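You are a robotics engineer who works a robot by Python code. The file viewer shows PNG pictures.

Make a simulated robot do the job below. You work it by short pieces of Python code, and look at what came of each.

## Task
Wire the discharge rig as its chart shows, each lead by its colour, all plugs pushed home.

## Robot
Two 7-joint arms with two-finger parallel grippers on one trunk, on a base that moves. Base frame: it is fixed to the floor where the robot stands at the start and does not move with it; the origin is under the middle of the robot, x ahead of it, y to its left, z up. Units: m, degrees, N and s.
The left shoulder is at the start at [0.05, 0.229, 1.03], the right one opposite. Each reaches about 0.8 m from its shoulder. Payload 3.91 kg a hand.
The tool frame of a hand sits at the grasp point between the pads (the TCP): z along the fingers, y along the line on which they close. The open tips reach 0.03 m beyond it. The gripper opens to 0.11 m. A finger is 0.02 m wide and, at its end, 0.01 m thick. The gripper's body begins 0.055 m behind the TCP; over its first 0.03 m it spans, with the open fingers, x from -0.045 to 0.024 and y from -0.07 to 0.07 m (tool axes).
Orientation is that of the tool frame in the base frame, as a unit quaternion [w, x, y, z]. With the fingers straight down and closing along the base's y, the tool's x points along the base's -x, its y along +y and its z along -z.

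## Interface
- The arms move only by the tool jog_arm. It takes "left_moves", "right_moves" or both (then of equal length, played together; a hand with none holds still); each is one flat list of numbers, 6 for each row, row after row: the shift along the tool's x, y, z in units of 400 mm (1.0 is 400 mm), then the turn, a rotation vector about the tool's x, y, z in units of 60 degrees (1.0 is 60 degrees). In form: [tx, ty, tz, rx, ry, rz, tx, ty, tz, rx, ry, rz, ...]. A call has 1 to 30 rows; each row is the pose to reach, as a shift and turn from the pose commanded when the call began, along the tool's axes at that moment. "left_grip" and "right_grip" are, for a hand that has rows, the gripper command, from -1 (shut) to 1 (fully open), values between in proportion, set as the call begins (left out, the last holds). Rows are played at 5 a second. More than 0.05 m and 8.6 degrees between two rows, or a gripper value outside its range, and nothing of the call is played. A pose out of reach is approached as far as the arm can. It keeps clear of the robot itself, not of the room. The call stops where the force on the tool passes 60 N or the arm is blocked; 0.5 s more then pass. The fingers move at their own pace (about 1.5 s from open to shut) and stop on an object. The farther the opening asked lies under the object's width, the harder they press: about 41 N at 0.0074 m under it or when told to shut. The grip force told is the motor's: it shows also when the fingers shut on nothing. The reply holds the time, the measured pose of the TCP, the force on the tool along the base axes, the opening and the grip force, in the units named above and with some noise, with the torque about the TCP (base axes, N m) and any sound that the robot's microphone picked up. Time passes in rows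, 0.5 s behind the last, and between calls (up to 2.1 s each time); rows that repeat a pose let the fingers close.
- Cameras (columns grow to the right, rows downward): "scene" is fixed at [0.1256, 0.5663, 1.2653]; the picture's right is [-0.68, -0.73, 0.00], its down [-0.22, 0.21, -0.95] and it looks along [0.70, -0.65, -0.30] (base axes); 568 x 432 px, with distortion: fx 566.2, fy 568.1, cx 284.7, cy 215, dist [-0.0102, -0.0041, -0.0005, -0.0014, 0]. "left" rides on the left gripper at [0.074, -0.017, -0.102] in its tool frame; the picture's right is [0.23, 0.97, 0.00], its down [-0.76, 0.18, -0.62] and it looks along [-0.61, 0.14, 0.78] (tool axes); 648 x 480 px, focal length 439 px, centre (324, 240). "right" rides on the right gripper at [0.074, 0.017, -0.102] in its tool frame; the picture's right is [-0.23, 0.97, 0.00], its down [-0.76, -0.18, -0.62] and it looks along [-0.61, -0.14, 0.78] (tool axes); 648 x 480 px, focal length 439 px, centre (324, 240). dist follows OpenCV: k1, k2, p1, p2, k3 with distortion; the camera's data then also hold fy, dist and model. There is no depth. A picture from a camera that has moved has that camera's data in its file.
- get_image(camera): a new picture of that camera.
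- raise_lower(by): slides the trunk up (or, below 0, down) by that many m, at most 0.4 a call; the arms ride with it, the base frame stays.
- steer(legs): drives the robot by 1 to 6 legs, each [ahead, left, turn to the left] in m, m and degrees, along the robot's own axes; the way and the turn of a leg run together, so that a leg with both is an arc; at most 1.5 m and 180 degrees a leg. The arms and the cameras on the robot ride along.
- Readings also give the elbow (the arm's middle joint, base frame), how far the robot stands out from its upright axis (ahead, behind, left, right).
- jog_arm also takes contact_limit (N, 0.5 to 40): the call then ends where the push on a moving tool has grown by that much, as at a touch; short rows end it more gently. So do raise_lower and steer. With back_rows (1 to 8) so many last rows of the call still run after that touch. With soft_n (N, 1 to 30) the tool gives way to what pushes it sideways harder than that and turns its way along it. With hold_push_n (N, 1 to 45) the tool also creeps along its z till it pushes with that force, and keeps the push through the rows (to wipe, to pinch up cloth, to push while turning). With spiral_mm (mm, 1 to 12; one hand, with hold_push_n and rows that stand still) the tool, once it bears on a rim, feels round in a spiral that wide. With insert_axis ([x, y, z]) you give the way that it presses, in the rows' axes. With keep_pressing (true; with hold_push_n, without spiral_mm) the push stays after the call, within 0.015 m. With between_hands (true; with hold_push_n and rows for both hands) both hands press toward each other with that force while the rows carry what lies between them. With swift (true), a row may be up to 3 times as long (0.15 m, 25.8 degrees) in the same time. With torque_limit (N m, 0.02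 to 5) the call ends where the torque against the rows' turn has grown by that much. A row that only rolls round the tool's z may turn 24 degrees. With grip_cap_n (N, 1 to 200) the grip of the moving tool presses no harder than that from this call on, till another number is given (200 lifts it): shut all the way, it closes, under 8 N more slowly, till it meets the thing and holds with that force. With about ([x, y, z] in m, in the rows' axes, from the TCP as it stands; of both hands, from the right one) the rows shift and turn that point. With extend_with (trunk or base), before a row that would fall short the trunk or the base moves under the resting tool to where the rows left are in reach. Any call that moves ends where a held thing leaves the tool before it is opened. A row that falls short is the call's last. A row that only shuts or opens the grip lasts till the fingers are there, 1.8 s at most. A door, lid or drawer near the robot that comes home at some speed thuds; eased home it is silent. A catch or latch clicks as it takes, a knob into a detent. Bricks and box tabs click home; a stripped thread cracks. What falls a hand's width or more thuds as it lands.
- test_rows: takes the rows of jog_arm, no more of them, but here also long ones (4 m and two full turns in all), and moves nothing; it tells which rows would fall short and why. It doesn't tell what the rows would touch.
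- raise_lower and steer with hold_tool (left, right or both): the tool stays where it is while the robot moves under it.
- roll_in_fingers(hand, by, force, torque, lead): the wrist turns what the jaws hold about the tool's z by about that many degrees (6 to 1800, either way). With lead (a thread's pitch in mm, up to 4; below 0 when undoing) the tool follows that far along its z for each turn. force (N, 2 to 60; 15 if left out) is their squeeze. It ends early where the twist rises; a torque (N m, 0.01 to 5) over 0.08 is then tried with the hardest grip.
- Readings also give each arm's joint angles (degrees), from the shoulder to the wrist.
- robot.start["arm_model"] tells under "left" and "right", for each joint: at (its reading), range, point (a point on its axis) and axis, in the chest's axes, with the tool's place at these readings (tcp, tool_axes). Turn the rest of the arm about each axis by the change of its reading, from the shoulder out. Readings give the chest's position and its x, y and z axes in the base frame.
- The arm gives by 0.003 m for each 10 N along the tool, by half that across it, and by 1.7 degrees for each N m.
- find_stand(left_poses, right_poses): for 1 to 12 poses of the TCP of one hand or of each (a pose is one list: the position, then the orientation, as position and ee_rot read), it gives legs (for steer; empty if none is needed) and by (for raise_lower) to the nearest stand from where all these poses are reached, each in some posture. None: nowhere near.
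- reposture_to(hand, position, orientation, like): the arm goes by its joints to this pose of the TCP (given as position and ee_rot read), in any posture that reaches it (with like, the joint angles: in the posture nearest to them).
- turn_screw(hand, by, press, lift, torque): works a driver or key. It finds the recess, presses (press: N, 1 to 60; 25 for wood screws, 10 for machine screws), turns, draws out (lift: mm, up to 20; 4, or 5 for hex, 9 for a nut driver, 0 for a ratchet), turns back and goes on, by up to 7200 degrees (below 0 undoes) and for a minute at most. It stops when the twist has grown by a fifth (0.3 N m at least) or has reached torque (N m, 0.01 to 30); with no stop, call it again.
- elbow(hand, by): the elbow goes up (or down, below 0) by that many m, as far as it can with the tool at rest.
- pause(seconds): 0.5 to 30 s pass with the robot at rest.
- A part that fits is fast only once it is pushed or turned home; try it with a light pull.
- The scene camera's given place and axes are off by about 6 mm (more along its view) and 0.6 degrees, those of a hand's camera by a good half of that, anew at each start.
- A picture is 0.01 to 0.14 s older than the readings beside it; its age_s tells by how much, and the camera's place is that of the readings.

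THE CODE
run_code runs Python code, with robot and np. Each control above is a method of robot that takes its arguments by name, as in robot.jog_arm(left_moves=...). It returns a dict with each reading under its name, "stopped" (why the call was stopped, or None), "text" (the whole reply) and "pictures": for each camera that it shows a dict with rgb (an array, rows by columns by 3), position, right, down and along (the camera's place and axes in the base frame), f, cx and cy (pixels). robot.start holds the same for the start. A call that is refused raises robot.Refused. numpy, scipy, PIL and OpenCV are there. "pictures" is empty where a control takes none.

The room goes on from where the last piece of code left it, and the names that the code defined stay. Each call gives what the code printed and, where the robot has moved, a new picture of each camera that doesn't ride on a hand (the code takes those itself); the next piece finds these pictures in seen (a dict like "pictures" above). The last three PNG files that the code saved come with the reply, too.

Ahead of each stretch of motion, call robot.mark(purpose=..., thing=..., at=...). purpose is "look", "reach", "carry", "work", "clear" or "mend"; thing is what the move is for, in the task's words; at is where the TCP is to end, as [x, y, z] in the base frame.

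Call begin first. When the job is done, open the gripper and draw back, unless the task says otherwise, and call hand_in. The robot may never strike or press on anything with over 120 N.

Request:
begin()

```text
The code runs in /workdir/runs/start0.
time: 0.0
left_position: [0.413, 0.0537, 1.209]
left_ee_rot: [0.0, 0.001, 1.0, 0.001]
left_wrist_force: [-0.4, -0.2, 0.2]
left_torque: [-0.01, -0.03, -0.01]
left_opening: 0.1101
left_grip_force: 0.1
left_joint angles: [138.5, 10.9, -95.8, 60.6, 132.0, -115.2, 57.0]
left_elbow: [0.2542, 0.2682, 1.2592]
right_position: [0.3504, -0.2257, 1.1412]
right_ee_rot: [0.0, 0.0, 1.0, 0.0]
right_wrist_force: [-0.6, 0.3, 0.2]
right_torque: [0.04, 0.01, 0.01]
right_opening: 0.1099
right_grip_force: 0.0
right_joint angles: [137.2, 48.2, -92.9, 99.4, -51.2, 115.2, -120.6]
right_elbow: [0.1989, -0.4467, 1.1928]
trunk travel left (down, up): [-0.25, 0.253]
robot x, y, heading: [0.0004, -0.0005, 0.1]
stands out: [0.46, 0.295, 0.334, 0.51]
chest position: [-0.0002, -0.0001, 1.0295]
chest axes: [[1.0, 0.0, 0.0], [0.0, 1.0, 0.0], [0.0, 0.0, 1.0]]
at 0 s; pictures: scene
```

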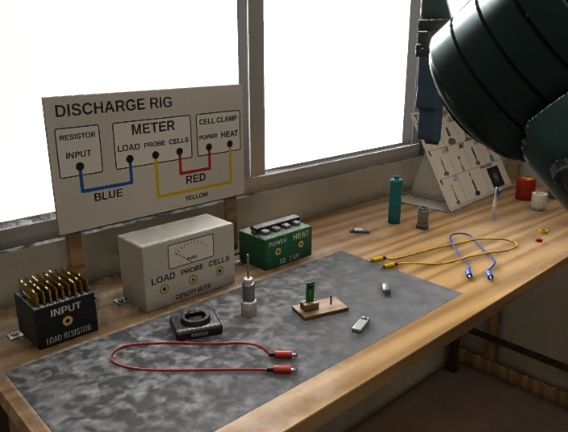

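```python
import numpy as np, cv2, json
from PIL import Image
print({k:(v if k not in('pictures',) else list(v.keys())) for k,v in robot.start.items()})
P={}
for c in ['scene','left','right']:
    r=robot.get_image(camera=c)
    print(r.keys())
    p=r['pictures'][c]
    P[c]=p
    print({k:v for k,v in p.items() if k!='rgb'})
    im=Image.fromarray(p['rgb'])
    if c=='scene': im=im.resize((im.width*3,im.height*3),Image.LANCZOS)
    im.save(c+'0.png')
```

```text
{'stopped': None, 'text': 'time: 0.0\nleft_position: [0.413, 0.0537, 1.209]\nleft_ee_rot: [0.0, 0.001, 1.0, 0.001]\nleft_wrist_force: [-0.4, -0.2, 0.2]\nleft_torque: [-0.01, -0.03, -0.01]\nleft_opening: 0.1101\nleft_grip_force: 0.1\nleft_joint angles: [138.5, 10.9, -95.8, 60.6, 132.0, -115.2, 57.0]\nleft_elbow: [0.2542, 0.2682, 1.2592]\nright_position: [0.3504, -0.2257, 1.1412]\nright_ee_rot: [0.0, 0.0, 1.0, 0.0]\nright_wrist_force: [-0.6, 0.3, 0.2]\nright_torque: [0.04, 0.01, 0.01]\nright_opening: 0.1099\nright_grip_force: 0.0\nright_joint angles: [137.2, 48.2, -92.9, 99.4, -51.2, 115.2, -120.6]\nright_elbow: [0.1989, -0.4467, 1.1928]\ntrunk travel left (down, up): [-0.25, 0.253]\nrobot x, y, heading: [0.0004, -0.0005, 0.1]\nstands out: [0.46, 0.295, 0.334, 0.51]\nchest position: [-0.0002, -0.0001, 1.0295]\nchest axes: [[1.0, 0.0, 0.0], [0.0, 1.0, 0.0], [0.0, 0.0, 1.0]]', 'time': 0.0, 'left_position': [0.413, 0.0537, 1.209], 'left_ee_rot': [0.0, 0.001, 1.0, 0.001], 'left_wrist_force': [-0.4, -0.2, 0.2], 'left_torque': [-0.01, -0.03, -0.01], 'left_opening': 0.1101, 'left_grip_force': 0.1, 'left_joint angles': [138.5, 10.9, -95.8, 60.6, 132.0, -115.2, 57.0], 'left_elbow': [0.2542, 0.2682, 1.2592], 'right_position': [0.3504, -0.2257, 1.1412], 'right_ee_rot': [0.0, 0.0, 1.0, 0.0], 'right_wrist_force': [-0.6, 0.3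, 0.2], 'right_torque': [0.04, 0.01, 0.01], 'right_opening': 0.1099, 'right_grip_force': 0.0, 'right_joint angles': [137.2, 48.2, -92.9, 99.4, -51.2, 115.2, -120.6], 'right_elbow': [0.1989, -0.4467, 1.1928], 'trunk travel left (down, up)': [-0.25, 0.253], 'robot x, y, heading': [0.0004, -0.0005, 0.1], 'stands out': [0.46, 0.295, 0.334, 0.51], 'chest position': [-0.0002, -0.0001, 1.0295], 'chest axes': [[1.0, 0.0, 0.0], [0.0, 1.0, 0.0], [0.0, 0.0, 1.0]], 'pictures': ['scene', 'right', 'left'], 'arm_model': {'left': {'at': [138.52, 10.86, -95.8, 60.63, 131.98, -115.17, 56.99], 'range': [[-66.0, 170.0], [-23.0, 147.0], [-147.0, 147.0], [2.0, 144.0], [-164.0, 164.0], [-115.0, 115.0], [-172.0, 172.0]], 'point': [[0.05, 0.1646, 0.0], [0.05, 0.229, 0.0], [0.1105, 0.2465, 0.0684], [0.2556, 0.2679, 0.2296], [0.3124, 0.2079, 0.2825], [0.413, 0.053, 0.3692], [0.4129, 0.053, 0.3142]], 'axis': [[0.0, -1.0, 0.0], [-0.7492, 0.0, 0.6623], [-0.6504, -0.1884, -0.7358], [0.7328, 0.0992, -0.6732], [-0.4931, 0.7591, -0.425], [-0.8387, -0.5446, 0.0004], [0.0005, 0.0, 1.0]], 'slides': [False, False, False, False, False, False, False], 'tcp': [0.4129, 0.053, 0.1792], 'tool_axes': [[-1.0, 0.0001, 0.0005], [0.0001, 1.0, 0.0], [-0.0005, 0.0, -1.0]]}, 'right': {'at': [137.23, 48.16, -92.87, 99.38, -51.24, 115.16, -120.62], 'range': [[-66.0, 170.0], [-23.0, 147.0], [-147.0, 147.0], [2.0, 144.0], [-164.0, 164.0], [-115.0, 115.0], [-172.0, 172.0]], 'point': [[0.05, -0.1646, 0.0], [0.05, -0.229, 0.0], [0.0921, -0.2983, 0.0455], [0.2013, -0.4466, 0.162], [0.2562, -0.3844, 0.2142], [0.3502, -0.2255, 0.301], [0.3503, -0.2255, 0.246]], 'axis': [[0.0, -1.0, 0.0], [0.7341, 0.0, -0.6791], [0.453, -0.745, 0.4897], [-0.7078, 0.0334, 0.7056], [0.4609, 0.7788, 0.4255], [-0.8606, 0.5093, -0.0001], [0.0003, 0.0003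, -1.0]], 'slides': [False, False, False, False, False, False, False], 'tcp': [0.3503, -0.2254, 0.111], 'tool_axes': [[-1.0, 0.0, -0.0003], [0.0, 1.0, 0.0003], [0.0003, 0.0003, -1.0]]}}}
dict_keys(['stopped', 'text', 'taken', 'pictures'])
{'position': array([0.1256, 0.5663, 1.2653]), 'right': array([-0.6836, -0.7298,  0.    ]), 'down': array([-0.221 ,  0.207 , -0.9531]), 'along': array([ 0.6956, -0.6515, -0.3028]), 'f': 566.2, 'cx': 284.7, 'cy': 215.0, 'fy': 568.1, 'dist': array([-0.0102, -0.0041, -0.0005, -0.0014,  0.    ]), 'model': 'radial', 'age_s': 0.104}
dict_keys(['stopped', 'text', 'taken', 'pictures'])
{'position': array([0.3387, 0.0351, 1.3122]), 'right': array([-2.255e-01,  9.743e-01, -4.000e-04]), 'down': array([0.7618, 0.1766, 0.6233]), 'along': array([ 0.6073,  0.1402, -0.782 ]), 'f': 438.8, 'cx': 324.0, 'cy': 240.0, 'age_s': 0.096}
dict_keys(['stopped', 'text', 'taken', 'pictures'])
{'position': array([ 0.2771, -0.2077,  1.2435]), 'right': array([ 2.265e-01,  9.740e-01, -2.000e-04]), 'down': array([ 0.761 , -0.1768,  0.6242]), 'along': array([ 0.6078, -0.1415, -0.7813]), 'f': 438.8, 'cx': 324.0, 'cy': 240.0, 'age_s': 0.1}
at 0 s; pictures: scene0.png, left0.png, right0.png
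```

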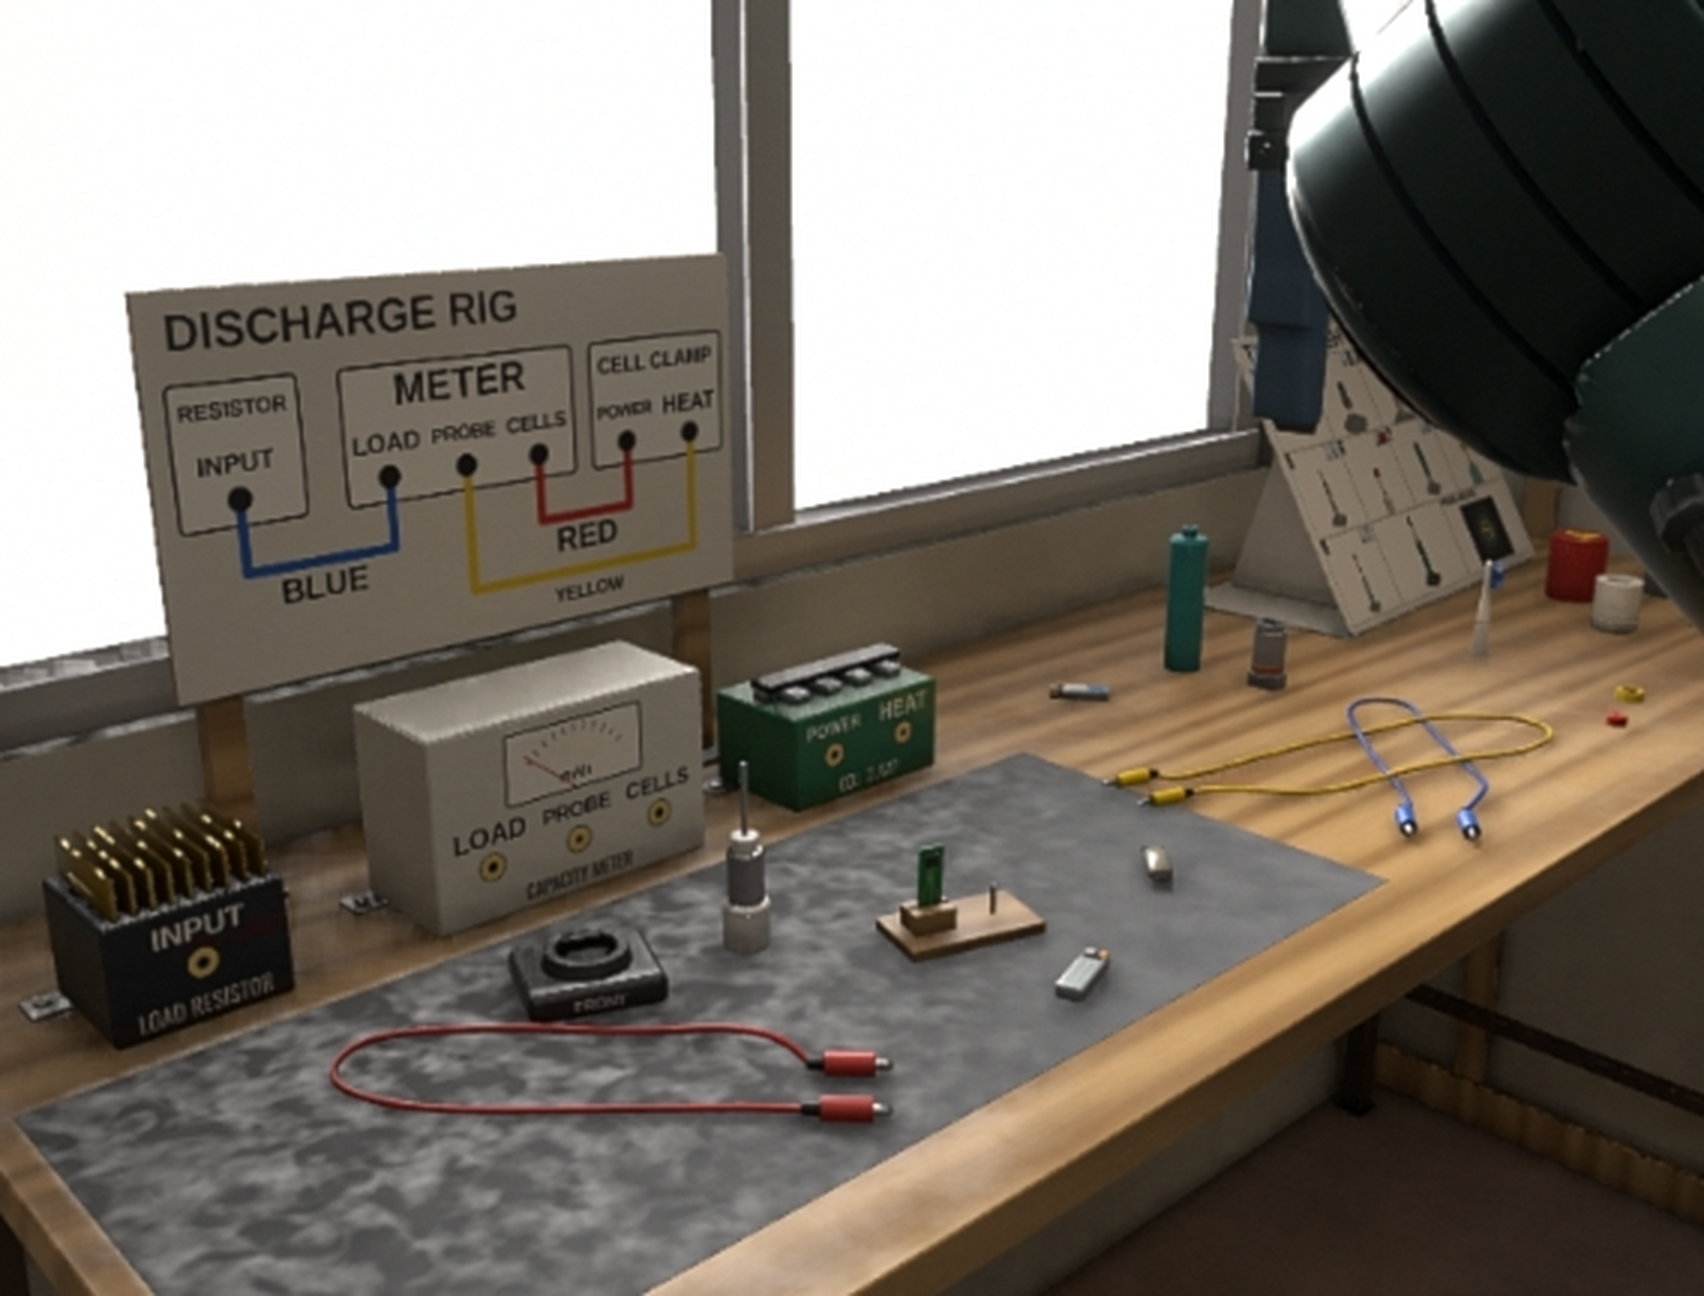

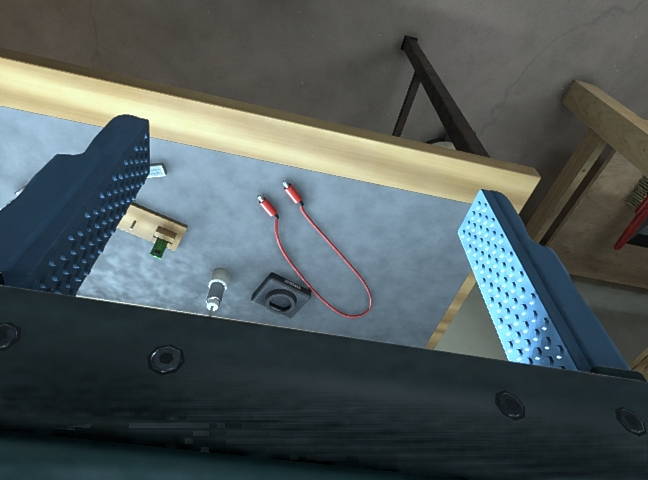

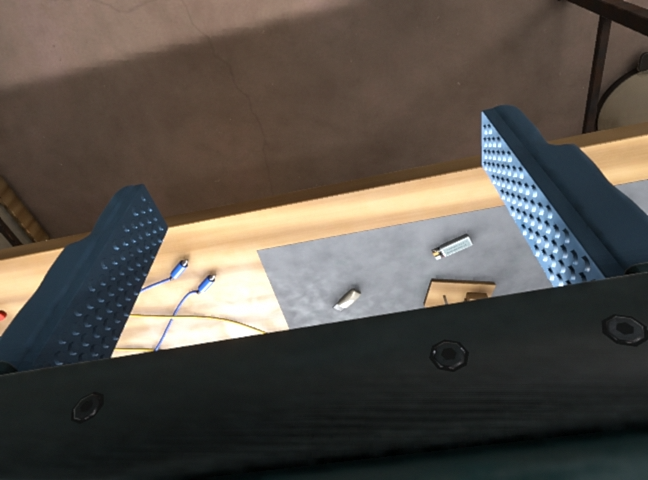

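```python
from scipy.spatial.transform import Rotation as Rot
np.set_printoptions(precision=4,suppress=True,linewidth=160)
def ray(p,u,v):
    fy=p.get('fy',p['f'])
    if 'dist' in p:
        K=np.array([[p['f'],0,p['cx']],[0,fy,p['cy']],[0,0,1.]])
        x,y=cv2.undistortPoints(np.array([[[u,v]]],float),K,np.array(p['dist'],float))[0,0]
    else:
        x,y=(u-p['cx'])/p['f'],(v-p['cy'])/fy
    d=np.array(p['along'])+x*np.array(p['right'])+y*np.array(p['down'])
    return np.array(p['position'],float),d/np.linalg.norm(d)
def proj(p,X):
    d=np.array(X,float)-p['position']
    x,y,z=d@p['right'],d@p['down'],d@p['along']
    x/=z;y/=z
    if 'dist' in p:
        k1,k2,p1,p2,k3=p['dist'];r2=x*x+y*y
        g=1+k1*r2+k2*r2*r2
        x,y=x*g+2*p1*x*y+p2*(r2+2*x*x), y*g+p1*(r2+2*y*y)+2*p2*x*y
    return np.array([p['cx']+p['f']*x,p['cy']+p.get('fy',p['f'])*y])
def tri(obs):
    A=np.zeros((3,3));b=np.zeros(3);rs=[]
    for p,u,v in obs:
        o,d=ray(p,u,v);M=np.eye(3)-np.outer(d,d);A+=M;b+=M@o;rs.append((o,M))
    X=np.linalg.solve(A,b)
    return X,[round(float(np.linalg.norm(M@(X-o))*1000),1) for o,M in rs]
def onz(p,u,v,z):
    o,d=ray(p,u,v);return o+d*(z-o[2])/d[2]
def crop(p,x0,y0,x1,y1,s,name,grid=20):
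    im=p['rgb'][y0:y1,x0:x1]
    im=cv2.resize(im,None,fx=s,fy=s,interpolation=cv2.INTER_CUBIC).copy()
    if grid:
        for x in range((x0//grid+1)*grid,x1,grid):
            X=int((x-x0+.5)*s);cv2.line(im,(X,0),(X,10),(255,0,255),1);cv2.putText(im,str(x),(X-12,22),0,.4,(255,0,255),1)
        for y in range((y0//grid+1)*grid,y1,grid):
            Y=int((y-y0+.5)*s);cv2.line(im,(0,Y),(10,Y),(255,0,255),1);cv2.putText(im,str(y),(12,Y+4),0,.4,(255,0,255),1)
    Image.fromarray(im).save(name)
S,L,R=P['scene'],P['left'],P['right']
s3=lambda u,v:((u+.5)/3-.5,(v+.5)/3-.5)
print('mat corner',tri([(S,*s3(1387,880)),(R,257,250)]))
print('red1',tri([(S,*s3(850,1063)),(L,268,207)]))
print('red2',tri([(S,*s3(846,1108)),(L,293,193)]))
print('blue1',tri([(S,*s3(1406,817)),(R,206,283)]))
print('blue2',tri([(S,*s3(1468,822)),(R,179,268)]))
print('usb',tri([(S,*s3(1082,970)),(R,453,246)]))
crop(S,0,200,320,400,5,'a.png')
crop(S,300,150,568,350,6,'b.png')
crop(L,100,150,420,340,5,'c.png')
```

```text
mat corner (array([ 0.63  , -0.3846,  0.782 ]), [1.9, 1.9])
red1 (array([0.6994, 0.0357, 0.7907]), [3.0, 3.0])
red2 (array([0.6686, 0.0664, 0.7912]), [2.4, 2.4])
blue1 (array([ 0.6671, -0.4729,  0.7889]), [1.8, 1.8])
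blue2 (array([ 0.6335, -0.4995,  0.7873]), [1.2, 1.2])
usb (array([ 0.674 , -0.1251,  0.7942]), [1.0, 1.0])
at 0 s; pictures: a.png, b.png, c.png
```

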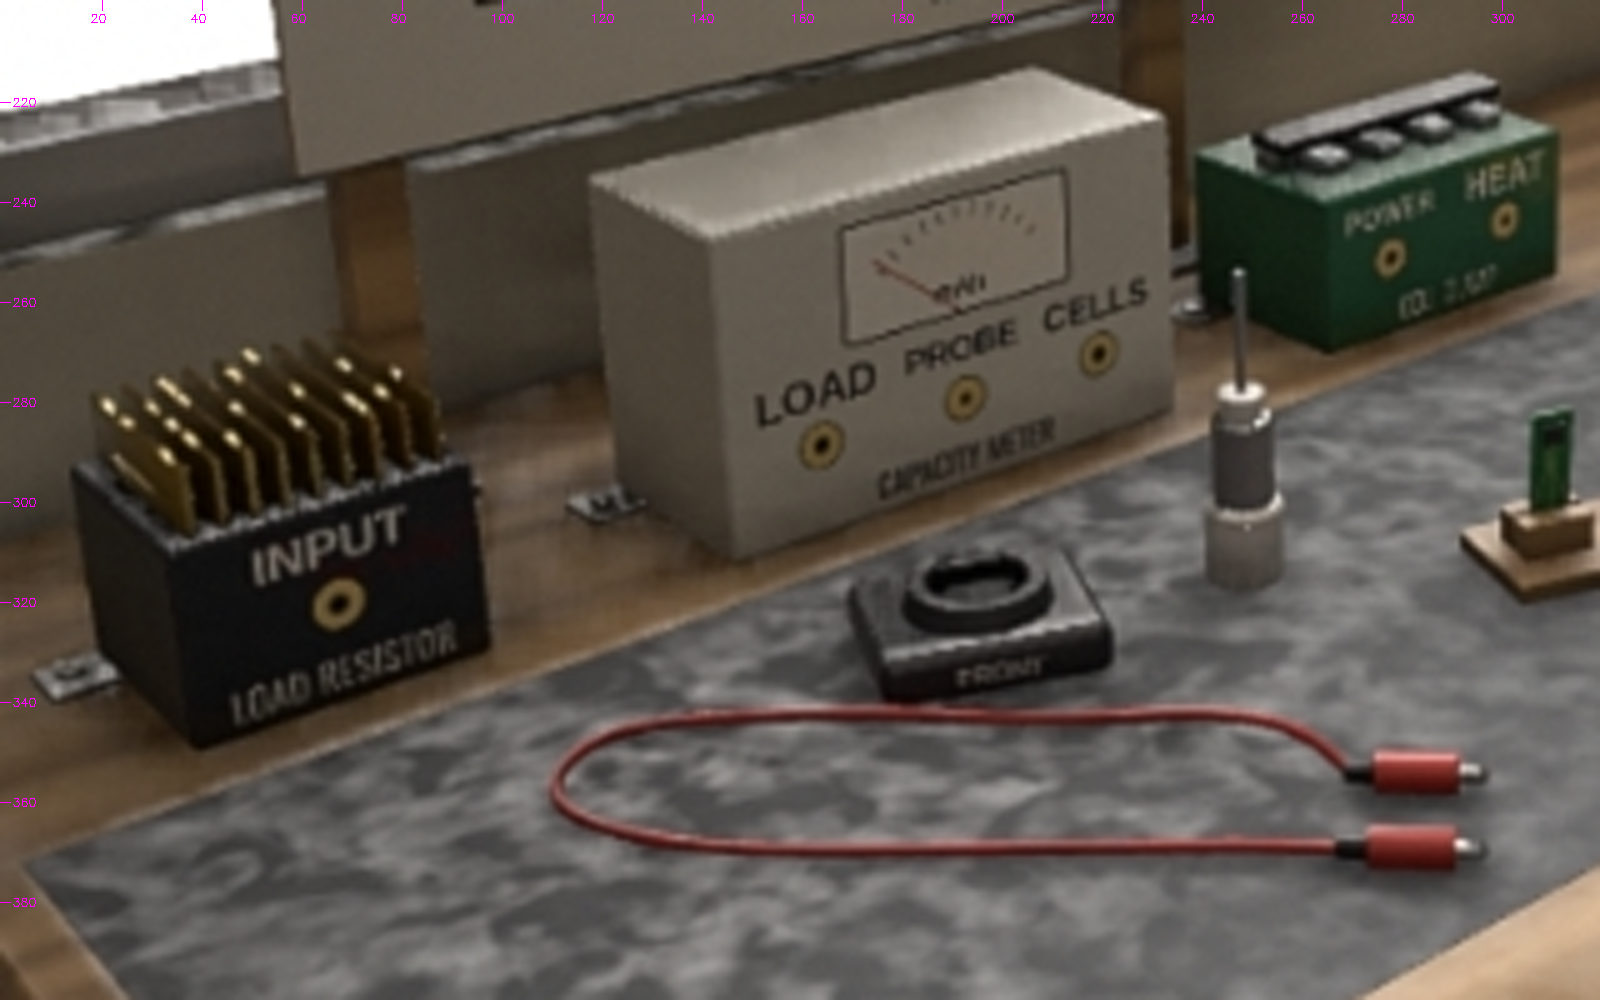

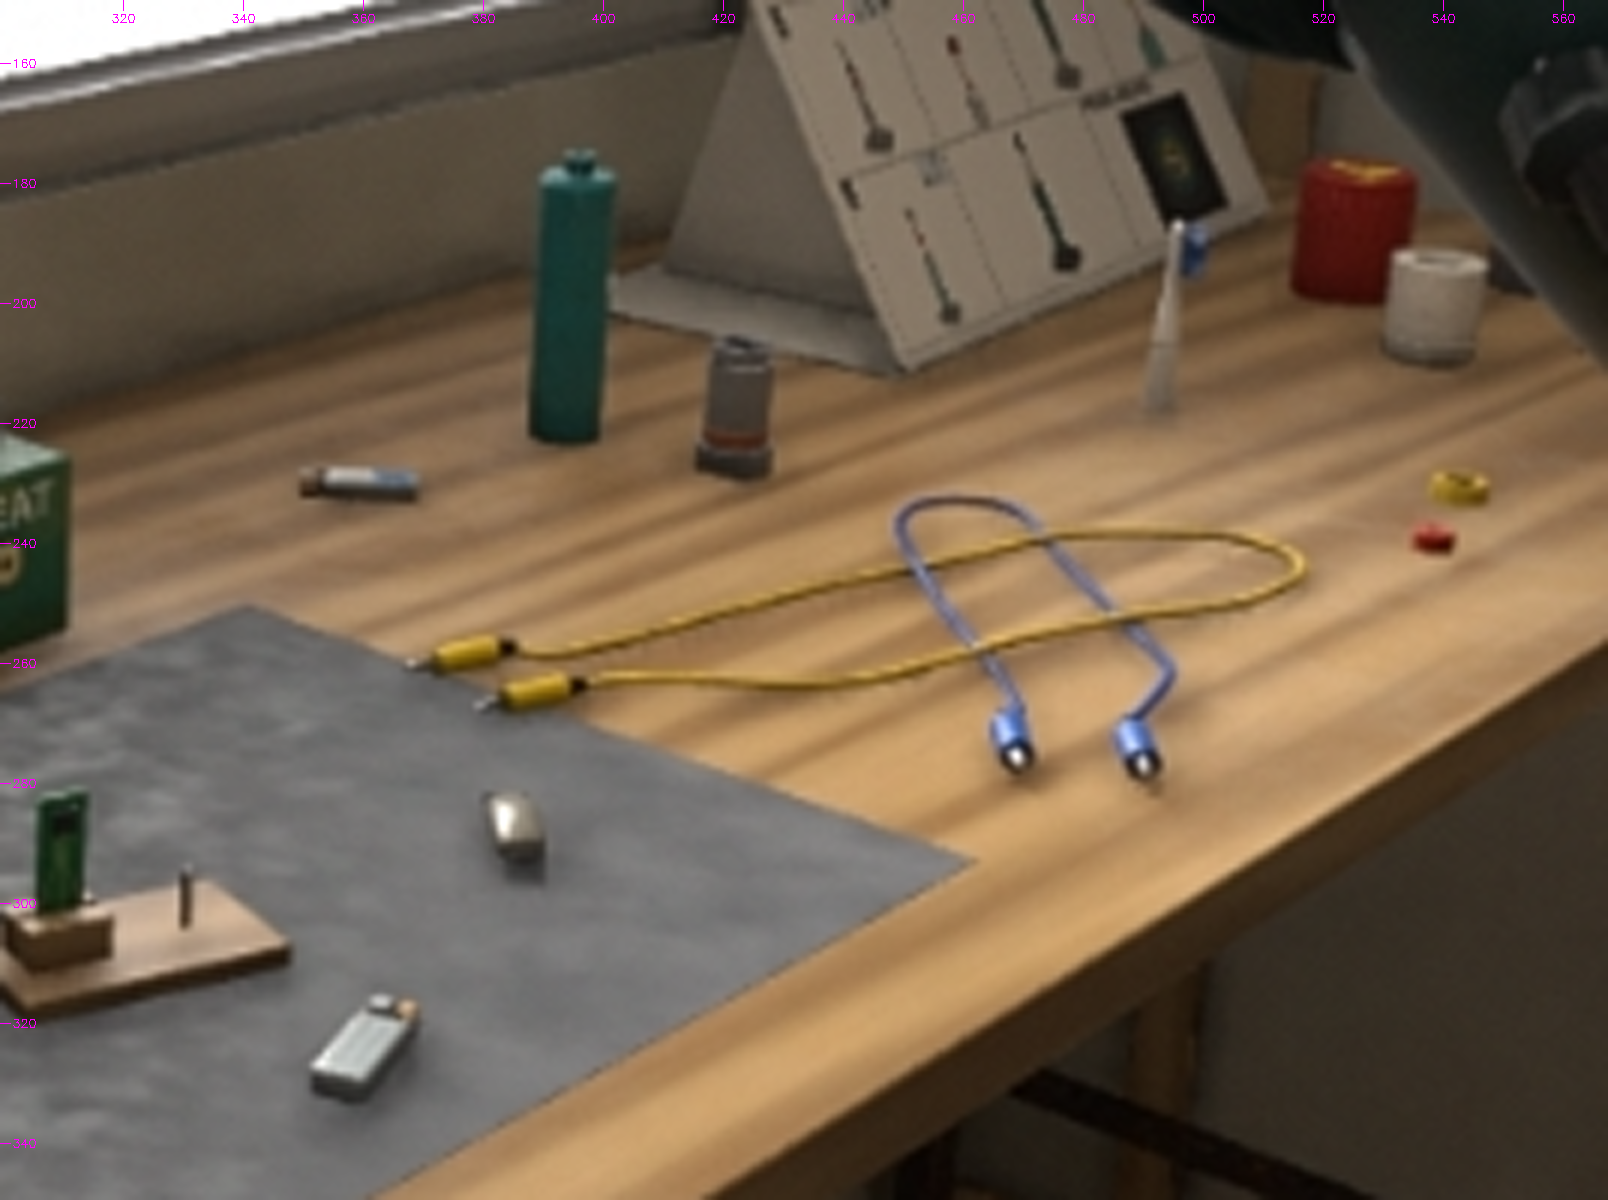

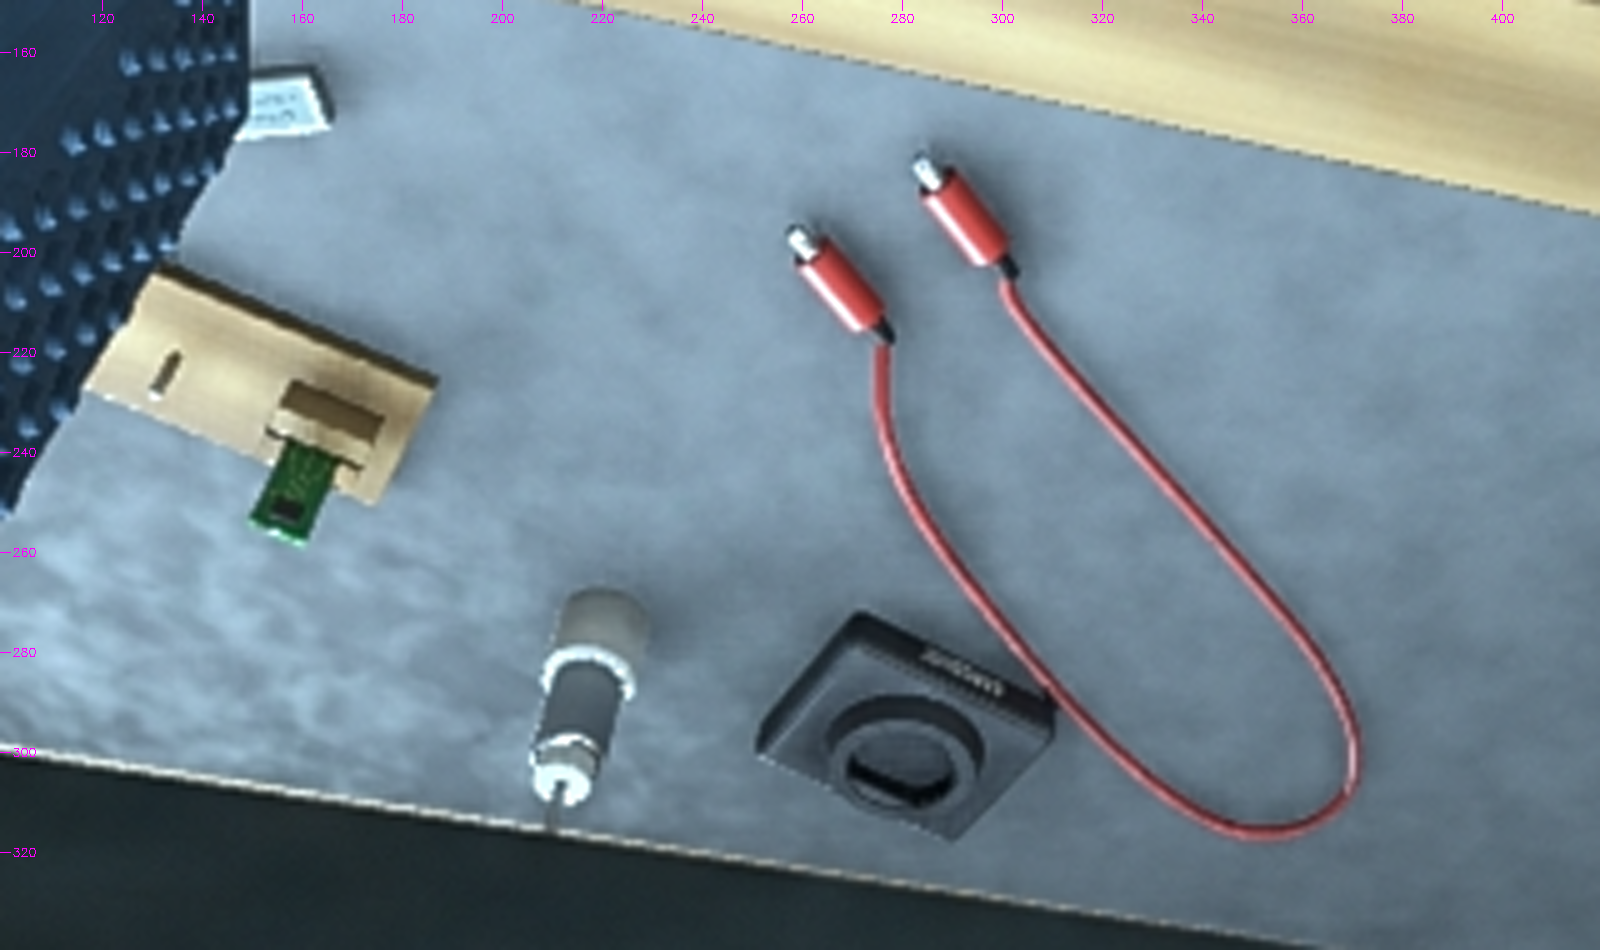

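```python
ZT=0.782
a=lambda u,v:((u+.5)/5-.5,200+(v+.5)/5-.5)
b=lambda u,v:(300+(u+.5)/6-.5,150+(v+.5)/6-.5)
c=lambda u,v:(100+(u+.5)/5-.5,150+(v+.5)/5-.5)
def onplane(p,u,v,X0,n):
    o,d=ray(p,u,v);return o+d*((np.array(X0)-o)@n)/(d@n)
faces={'res':((200,748),(490,650),[(338,603)],(170,548)),'met':((737,560),(1172,410),[(821,445),(965,398),(1098,353)],(710,240)),'cl':((1328,352),(1557,275),[(1390,258),(1504,220)],(1326,205))}
for k,(p0,p1,ss,top) in faces.items():
    A=onz(S,*a(*p0),ZT);B=onz(S,*a(*p1),ZT);t=(B-A)/np.linalg.norm(B-A);n=np.cross([0,0,1],t)
    print(k,A,B,'n',n,np.degrees(np.arctan2(n[1],n[0])),'top',onplane(S,*a(*top),A,n))
    for s in ss: print('   sock',onplane(S,*a(*s),A,n))
print('motor base',onz(S,*a(1243,570),ZT),onz(L,*c(605,625),ZT),'top',tri([(S,*a(1240,395)),(L,*c(561,785))]))
o=onz(S,*a(1243,570),ZT); print('shaft top',onplane(S,*a(1238,270),o,np.array([.7,-.7,0])))
print('black',[onz(S,*a(*q),ZT) for q in[(885,702),(1112,667)]],[onz(L,*c(*q),ZT+.015) for q in[(860,630),(1055,725),(955,838),(757,748)]])
print('pcb',tri([(S,*a(1552,412)),(L,*c(278,530))]))
print('pcb base',[onz(L,*c(*q),ZT+.005) for q in[(160,272),(437,385),(372,503),(85,392)]])
print('pin',tri([(S,*b(186,868)),(L,*c(157,395))]))
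print('thing',onz(S,*b(515,830),ZT+.005),onz(R,347,299,ZT+.005))
for nm,q in dict(y1tip=(408,665),y1f=(435,658),y1b=(500,647),y1e=(517,646),y2tip=(477,709),y2f=(502,697),y2b=(570,685),y2e=(588,685),yloop=(1300,565),y3=(1150,533),y4=(1200,605),b1tip=(1020,765),b1b=(1008,715),b2tip=(1146,772),b2b=(1133,722),bloop=(950,497)).items(): print(nm,onz(S,*b(*q),ZT+.006))
for nm,q in dict(teal=(565,432),grey=(735,465),brush=(1160,412),batt=(360,487),yring=(1460,490),rring=(1433,542),card=(905,372),white=(1430,350)).items(): print(nm,onz(S,*b(*q),ZT))
for nm,q in dict(r1tip=(793,230),r1f=(812,252),r1b=(873,320),r1e=(890,340),r2tip=(920,157),r2f=(937,180),r2b=(995,255),r2e=(1012,275),loop=(1320,822),m=(1050,690)).items(): print(nm,onz(L,*c(*q),ZT+.007))
for nm,q in dict(r1tip=(1488,773),r1f=(1459,773),r1b=(1375,773),r1e=(1345,773),r2tip=(1487,848),r2f=(1456,848),r2b=(1367,848),r2e=(1335,849),loop=(555,793)).items(): print(nm,onz(S,*a(*q),ZT+.007))
print('table edge',onz(L,0,57,ZT),onz(L,540,175,ZT),onz(R,0,260,ZT),onz(R,640,133,ZT))
crop(R,100,230,400,370,5,'c.png')
```

```text
res [0.9848 0.3045 0.782 ] [0.9813 0.2068 0.782 ] n [ 0.9993 -0.0362  0.    ] -2.07696547503066 top [0.9848 0.3045 0.8535]
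   sock [0.983  0.2554 0.817 ]
met [0.9823 0.1102 0.782 ] [ 0.9777 -0.0888  0.782 ] n [ 0.9997 -0.0233  0.    ] -1.3330339977862848 top [0.9823 0.1105 0.9073]
   sock [0.9814 0.0727 0.8164]
   sock [0.98   0.0096 0.8166]
   sock [ 0.9785 -0.0531  0.8175]
cl [ 0.9791 -0.1754  0.782 ] [ 0.9743 -0.3119  0.782 ] n [ 0.9994 -0.0354  0.    ] -2.030808648306854 top [ 0.9791 -0.1752  0.8495]
   sock [ 0.9779 -0.2107  0.8163]
   sock [ 0.9755 -0.2782  0.8173]
motor base [ 0.8493 -0.0204  0.782 ] [ 0.86   -0.0195  0.782 ] top (array([ 0.8536, -0.0207,  0.8533]), [4.3, 4.3])
shaft top [ 0.849  -0.0208  0.899 ]
black [array([0.8585, 0.1264, 0.782 ]), array([0.8255, 0.0572, 0.782 ])] [array([0.829, 0.062, 0.797]), array([0.8572, 0.1319, 0.797 ]), array([0.9199, 0.1095, 0.797 ]), array([0.8906, 0.0365, 0.797 ])]
pcb (array([ 0.7802, -0.1064,  0.843 ]), [3.0, 3.0])
pcb base [array([ 0.7446, -0.155 ,  0.787 ]), array([ 0.7679, -0.076 ,  0.787 ]), array([ 0.8192, -0.0941,  0.787 ]), array([ 0.7943, -0.1787,  0.787 ])]
pin (array([ 0.7691, -0.1504,  0.808 ]), [2.8, 2.8])
thing [ 0.739  -0.2827  0.787 ] [ 0.7497 -0.2825  0.787 ]
y1tip [ 0.8531 -0.3678  0.788 ]
y1f [ 0.8505 -0.3806  0.788 ]
y1b [ 0.8406 -0.407   0.788 ]
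y1e [ 0.8369 -0.4125  0.788 ]
y2tip [ 0.8097 -0.3533  0.788 ]
y2f [ 0.8103 -0.3687  0.788 ]
y2b [ 0.8002 -0.3959  0.788 ]
y2e [ 0.7957 -0.4007  0.788 ]
yloop [ 0.6743 -0.7117  0.788 ]
y3 [ 0.7341 -0.7027  0.788 ]
y4 [ 0.6806 -0.6405  0.788 ]
b1tip [ 0.6501 -0.4507  0.788 ]
b1b [ 0.6757 -0.4875  0.788 ]
b2tip [ 0.6172 -0.477   0.788 ]
b2b [ 0.6418 -0.5143  0.788 ]
bloop [ 0.8142 -0.6824  0.788 ]
teal [ 0.9898 -0.6499  0.782 ]
grey [ 0.9105 -0.6668  0.782 ]
brush [ 0.8187 -0.875   0.782 ]
batt [ 1.0048 -0.5234  0.782 ]
yring [ 0.676  -0.8675  0.782 ]
rring [ 0.6557 -0.7942  0.782 ]
card [ 0.9331 -0.8437  0.782 ]
white [ 0.7757 -1.0644  0.782 ]
r1tip [0.6879 0.0204 0.789 ]
r1f [0.6941 0.0266 0.789 ]
r1b [0.7135 0.0472 0.789 ]
r1e [0.7195 0.0532 0.789 ]
r2tip [0.6563 0.0513 0.789 ]
r2f [0.6626 0.0571 0.789 ]
r2b [0.6833 0.0775 0.789 ]
r2e [0.6889 0.0836 0.789 ]
loop [0.8917 0.2344 0.789 ]
m [0.8494 0.1284 0.789 ]
r1tip [0.6815 0.0187 0.789 ]
r1f [0.6877 0.0253 0.789 ]
r1b [0.7057 0.0445 0.789 ]
r1e [0.7122 0.0514 0.789 ]
r2tip [0.6517 0.0481 0.789 ]
r2f [0.6581 0.0549 0.789 ]
r2b [0.6764 0.0744 0.789 ]
r2e [0.6825 0.0817 0.789 ]
loop [0.8707 0.2378 0.789 ]
table edge [ 0.5709 -0.2972  0.782 ] [0.5712 0.395  0.782 ] [ 0.5685 -0.7403  0.782 ] [0.5664 0.0904 0.782 ]
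at 0 s; pictures: c.png
```

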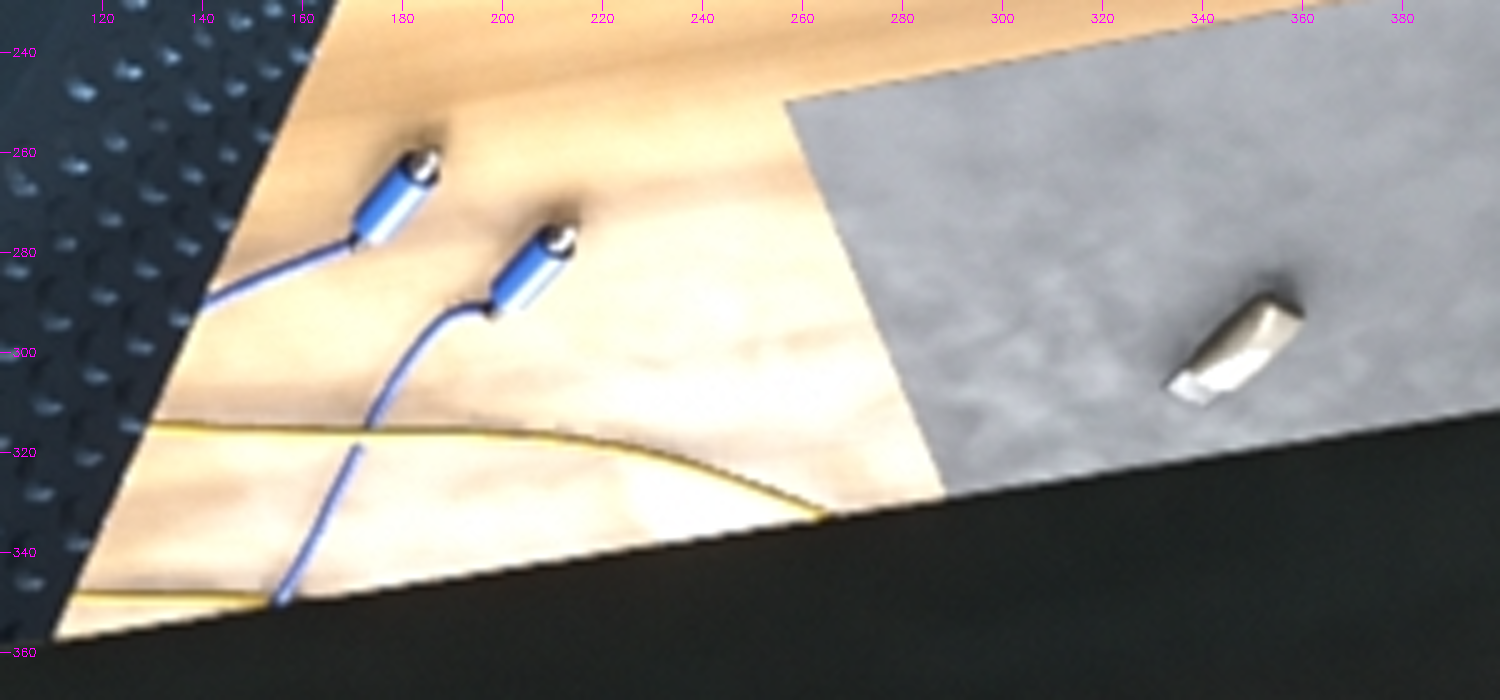

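```python
from scipy.optimize import least_squares
AM=robot.start['arm_model']
def q2R(q): return Rot.from_quat([q[1],q[2],q[3],q[0]]).as_matrix()
def R2q(M):
    x,y,z,w=Rot.from_matrix(M).as_quat();return [float(w),float(x),float(y),float(z)]
def rv(v): return cv2.Rodrigues(np.array(v,float))[0]
def fk(h,q):
    m=AM[h];Rm=np.eye(3);t=np.zeros(3);pts=[]
    for i in range(7):
        p=np.array(m['point'][i]);ax=np.array(m['axis'][i]);pts.append(Rm@p+t)
        Ri=rv(ax/np.linalg.norm(ax)*np.radians(q[i]-m['at'][i]))
        t=t+Rm@(p-Ri@p);Rm=Rm@Ri
    return Rm@np.array(m['tcp'])+t,Rm@np.array(m['tool_axes']).T,pts
def toolR(psi,th=25,roll=0):
    psi,th,roll=np.radians([psi,th,roll])
    a_=np.array([np.cos(psi),np.sin(psi),0]);l=np.array([-np.sin(psi),np.cos(psi),0]);u=np.cos(roll)*np.array([0,0,1.])+np.sin(roll)*l
    z=np.sin(th)*a_-np.cos(th)*u;x=-np.cos(th)*a_-np.sin(th)*u
    return np.column_stack([x,np.cross(z,x),z])
SG=0.027
def gpose(G,psi,th=25,roll=0):
    M=toolR(psi,th,roll);return np.array(G,float)-SG*M[:,2],M
def plist(T): return [float(v) for v in T[0]]+R2q(T[1])
tests={'HEAT':gpose([.968,-.278,.817],0),'PROBE':gpose([.968,.01,.817],0,25,15),'y1':gpose([.845,-.394,.789],70),'y2':gpose([.805,-.382,.789],70),
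 'b1':gpose([.667,-.473,.789],127),'b2':gpose([.633,-.5,.789],127),'r1':gpose([.70,.036,.789],-134),'r2':gpose([.67,.066,.789],-134),
 'CELLS':gpose([.968,-.053,.817],0),'POWER':gpose([.968,-.211,.817],0),'LOAD':gpose([.968,.073,.817],0),'INPUT':gpose([.968,.255,.817],0)}
def fs(l=[],r=[]):
    kw={}
    if l: kw['left_poses']=[plist(tests[k]) for k in l]
    if r: kw['right_poses']=[plist(tests[k]) for k in r]
    try: print(l,r,robot.find_stand(**kw)['text'])
    except Exception as e: print(l,r,'ERR',e)
fs(r=['HEAT'])
fs(r=['y1','y2','HEAT','PROBE'])
fs(l=['y1','PROBE'],r=['y2','HEAT'])
fs(l=['CELLS'],r=['POWER'])
fs(l=['INPUT'],r=['LOAD'])
fs(l=['r2'],r=['r1'])
fs(l=['b1'],r=['b2'])
for h in AM:
    p,M,pts=fk(h,AM[h]['at']);print(h,np.linalg.norm(pts[3]-pts[1]),np.linalg.norm(pts[5]-pts[3]),np.linalg.norm(p-pts[5]))
    print(np.array(fk(h,[0]*7)[2]),fk(h,[0]*7)[:2])
```

```text
[] ['HEAT'] legs: [[0.375, 0.0, 0.0]]
by: 0.0
[] ['y1', 'y2', 'HEAT', 'PROBE'] legs: [[0.375, 0.0, 0.0], [0.0, 0.0, 15.0]]
by: 0.0
['y1', 'PROBE'] ['y2', 'HEAT'] legs: [[0.375, -0.3, 0.0]]
by: 0.0
['CELLS'] ['POWER'] legs: [[0.375, -0.15, 0.0]]
by: 0.0
['INPUT'] ['LOAD'] legs: [[0.375, 0.075, 0.0]]
by: 0.0
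['r2'] ['r1'] legs: [[0.3, 0.075, 0.0]]
by: 0.0
['b1'] ['b2'] legs: [[0.375, -0.45, 0.0]]
by: 0.0
left 0.3106456663145327 0.3007406357644407 0.1900000263157876
[[ 0.05    0.1646  0.    ]
 [ 0.05    0.229   0.    ]
 [ 0.05    0.229  -0.093 ]
 [ 0.0699  0.229  -0.31  ]
 [ 0.0499  0.229  -0.406 ]
 [ 0.0499  0.229  -0.6101]
 [ 0.0499  0.2289 -0.6651]] (array([ 0.05  ,  0.2289, -0.8001]), array([[-1.    , -0.0002,  0.0002],
       [-0.0002,  1.    ,  0.    ],
       [-0.0002,  0.    , -1.    ]]))
right 0.3106210714037282 0.3006283752409276 0.19000005263157166
[[ 0.05   -0.1646  0.    ]
 [ 0.05   -0.229   0.    ]
 [ 0.05   -0.229  -0.093 ]
 [ 0.07   -0.229  -0.31  ]
 [ 0.05   -0.229  -0.4059]
 [ 0.0501 -0.2291 -0.6099]
 [ 0.05   -0.229  -0.6649]] (array([ 0.05  , -0.2289, -0.7999]), array([[-1.    ,  0.0001,  0.    ],
       [ 0.0001,  1.    , -0.    ],
       [-0.    , -0.    , -1.    ]]))
at 0 s; pictures: scene
```

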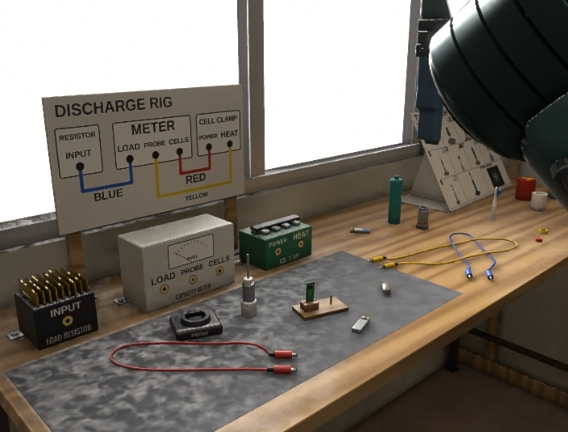

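```python
from scipy.spatial.transform import Slerp
print('leg foot',onz(L,409,44,0),onz(L,412,40,0),'back leg',onz(S,*s3(1352,1110),0))
for z in (0.1,0.2,0.3): print('bar',z,onz(S,*s3(1410,992),z),onz(S,*s3(1700,1095),z),onz(L,415,75,z),onz(L,395,135,z),onz(R,605,20,z),onz(R,588,130,z))
def relrow(T0,T):
    return list(T0[1].T@(T[0]-T0[0])/0.4)+list(Rot.from_matrix(T0[1].T@T[1]).as_rotvec(degrees=True)/60)
ST=dict(robot.start)
def cur(h): return np.array(ST[h+'_position'],float),q2R(ST[h+'_ee_rot'])
def test(base=(0,0,0),**paths):
    kw={}
    for h,path in paths.items():
        T0=cur(h);kw[h+'_moves']=[float(v) for T in path for v in relrow(T0,(T[0]-np.array(base),T[1]))]
    try: return robot.test_rows(**kw)['text']
    except Exception as e: return 'ERR '+str(e)
def up(T,dz): return T[0]+[0,0,dz],T[1]
t=tests
for base in [(0.30,0,0),(0.33,0,0),(0.33,0.03,0)]:
    print(base)
    print(test(base,right=[up(t['y1'],.08),t['y1'],up(t['y1'],.1),gpose([.92,-.1,1.0],0,25,0),gpose([.93,.01,.817],0,25,15),t['PROBE'],up(t['PROBE'],.15),up(t['y2'],.1),t['y2'],up(t['HEAT'],.05),t['HEAT'],gpose([.75,-.1,1.0],-60),up(t['r2'],.1),t['r2'],gpose([.75,-.1,1.05],-60),up(t['POWER'],.1),t['POWER']]))
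    print(test(base,left=[gpose([.75,.05,1.0],-70),up(t['r1'],.1),t['r1'],up(t['r1'],.1),gpose([.82,.33,1.0],-30),gpose([.8,.1,1.1],0),up(t['CELLS'],.1),t['CELLS']]))
```

```text
leg foot [0.6151 0.3445 0.    ] [0.6031 0.3491 0.    ] back leg [ 1.102  -1.2521  0.    ]
bar 0.1 [ 1.1259 -1.4237  0.1   ] [ 0.7442 -1.452   0.1   ] [0.6656 0.3641 0.1   ] [0.8445 0.3678 0.1   ] [0.6651 0.3888 0.1   ] [0.9517 0.3883 0.1   ]
bar 0.2 [ 1.04   -1.2529  0.2   ] [ 0.6912 -1.2788  0.2   ] [0.6386 0.3369 0.2   ] [0.8027 0.3404 0.2   ] [0.6311 0.3366 0.2   ] [0.8927 0.3362 0.2   ]
bar 0.3 [ 0.9542 -1.0822  0.3   ] [ 0.6381 -1.1056  0.3   ] [0.6116 0.3098 0.3   ] [0.761  0.3129 0.3   ] [0.5972 0.2845 0.3   ] [0.8337 0.284  0.3   ]
(0.3, 0, 0)
right hand would fall short: row 1, 2, 3, 4, 7, 8, 9, 10, 12, 13, 14, 15, 16 (row 1: joint 7 at its end (1 is at the shoulder); short by 0.187 m and 38.0 degrees; another posture of the arm reaches the last pose; with extend_with the robot looks for a place from which the rows are in reach)
every row is in reach
(0.33, 0, 0)
right hand would fall short: row 1, 2, 3, 4, 8, 9, 10, 12, 13, 14, 15, 16 (row 1: joint 7 at its end (1 is at the shoulder); short by 0.178 m and 38.0 degrees; another posture of the arm reaches the last pose; with extend_with the robot looks for a place from which the rows are in reach)
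every row is in reach
(0.33, 0.03, 0)
right hand would fall short: row 1, 2, 3, 4, 8, 9, 10, 13, 14, 15, 16 (row 1: joint 7 at its end (1 is at the shoulder); short by 0.19 m and 39.0 degrees; another posture of the arm reaches the last pose; with extend_with the robot looks for a place from which the rows are in reach)
every row is in reach
at 0 s; pictures: scene
```

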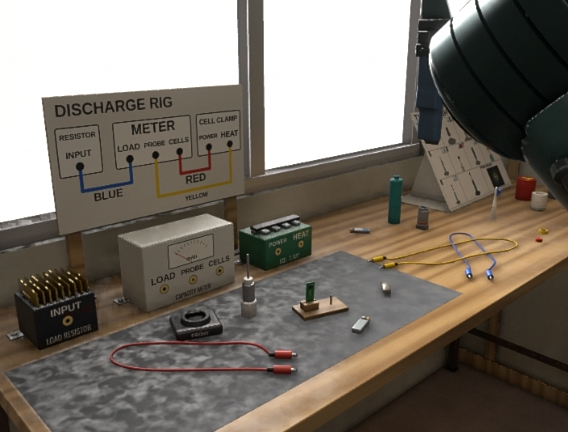

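```python
LOG=[]
def upd(r):
    for k,v in r.items():
        if k not in('pictures','text'): ST[k]=v
    return r
def brief(r,hs=('left','right')):
    s='t=%.1f stopped=%s'%(r['time'],r['stopped'])
    for h in hs:
        s+='\n %s p=%s F=%s T=%s open=%s grip=%s q=%s elbow=%s'%(h,r[h+'_position'],r[h+'_wrist_force'],r[h+'_torque'],r[h+'_opening'],r[h+'_grip_force'],r[h+'_joint angles'],r[h+'_elbow'])
    known=('time','left_','right_','trunk','robot x','stands','chest')
    for ln in r['text'].split('\n'):
        if not ln.startswith(known): s+='\n >> '+ln
    print(s)
def snap(c,n=1):
    ps=[robot.get_image(camera=c)['pictures'][c] for _ in range(n)]
    p=dict(ps[-1])
    if n>1:
        p['rgb']=np.clip(np.mean([q['rgb'].astype(float) for q in ps],0)+.5,0,255).astype(np.uint8)
        for k in('position','right','down','along'): p[k]=np.mean([q[k] for q in ps],0)
        p['sd']=np.std([q['position'] for q in ps],0)
    p['cam']=c
    if c!='scene': p['T']=cur(c)
    return p
def save(p,name,s=2):
    Image.fromarray(cv2.resize(p['rgb'],None,fx=s,fy=s,interpolation=cv2.INTER_CUBIC)).save(name)
robot.mark(purpose='reach',thing='yellow lead',at=[0.68,-0.226,1.14])
r=upd(robot.steer(legs=[[0.33,0,0]]));print(r['text'])
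L1=snap('left',6);R1=snap('right',6);print(L1['sd'],R1['sd'])
save(L1,'a.png');save(R1,'b.png')
```

```text
time: 2.3
left_position: [0.743, 0.0516, 1.2093]
left_ee_rot: [0.0, 0.002, 1.0, -0.001]
left_wrist_force: [-0.1, 0.0, 0.5]
left_torque: [0.02, 0.02, -0.04]
left_opening: 0.1101
left_grip_force: 0.0
left_joint angles: [138.5, 10.8, -95.8, 60.6, 132.0, -115.2, 57.0]
left_elbow: [0.5875, 0.2688, 1.259]
right_position: [0.6815, -0.2268, 1.14]
right_ee_rot: [0.0, 0.002, 1.0, 0.0]
right_wrist_force: [-0.5, -0.5, -0.2]
right_torque: [0.0, -0.06, 0.02]
right_opening: 0.1099
right_grip_force: 0.0
right_joint angles: [137.2, 48.1, -92.9, 99.4, -51.2, 115.2, -120.6]
right_elbow: [0.5284, -0.4486, 1.193]
trunk travel left (down, up): [-0.25, 0.253]
robot x, y, heading: [0.3294, 0.0005, -0.6]
stands out: [0.459, 0.295, 0.334, 0.51]
chest position: [0.3305, -0.0012, 1.0297]
chest axes: [[1.0, -0.003, 0.0005], [0.003, 1.0, 0.0], [-0.0005, 0.0, 1.0]]
[0. 0. 0.] [0. 0. 0.]
at 2 s; pictures: scene, a.png, b.png
```

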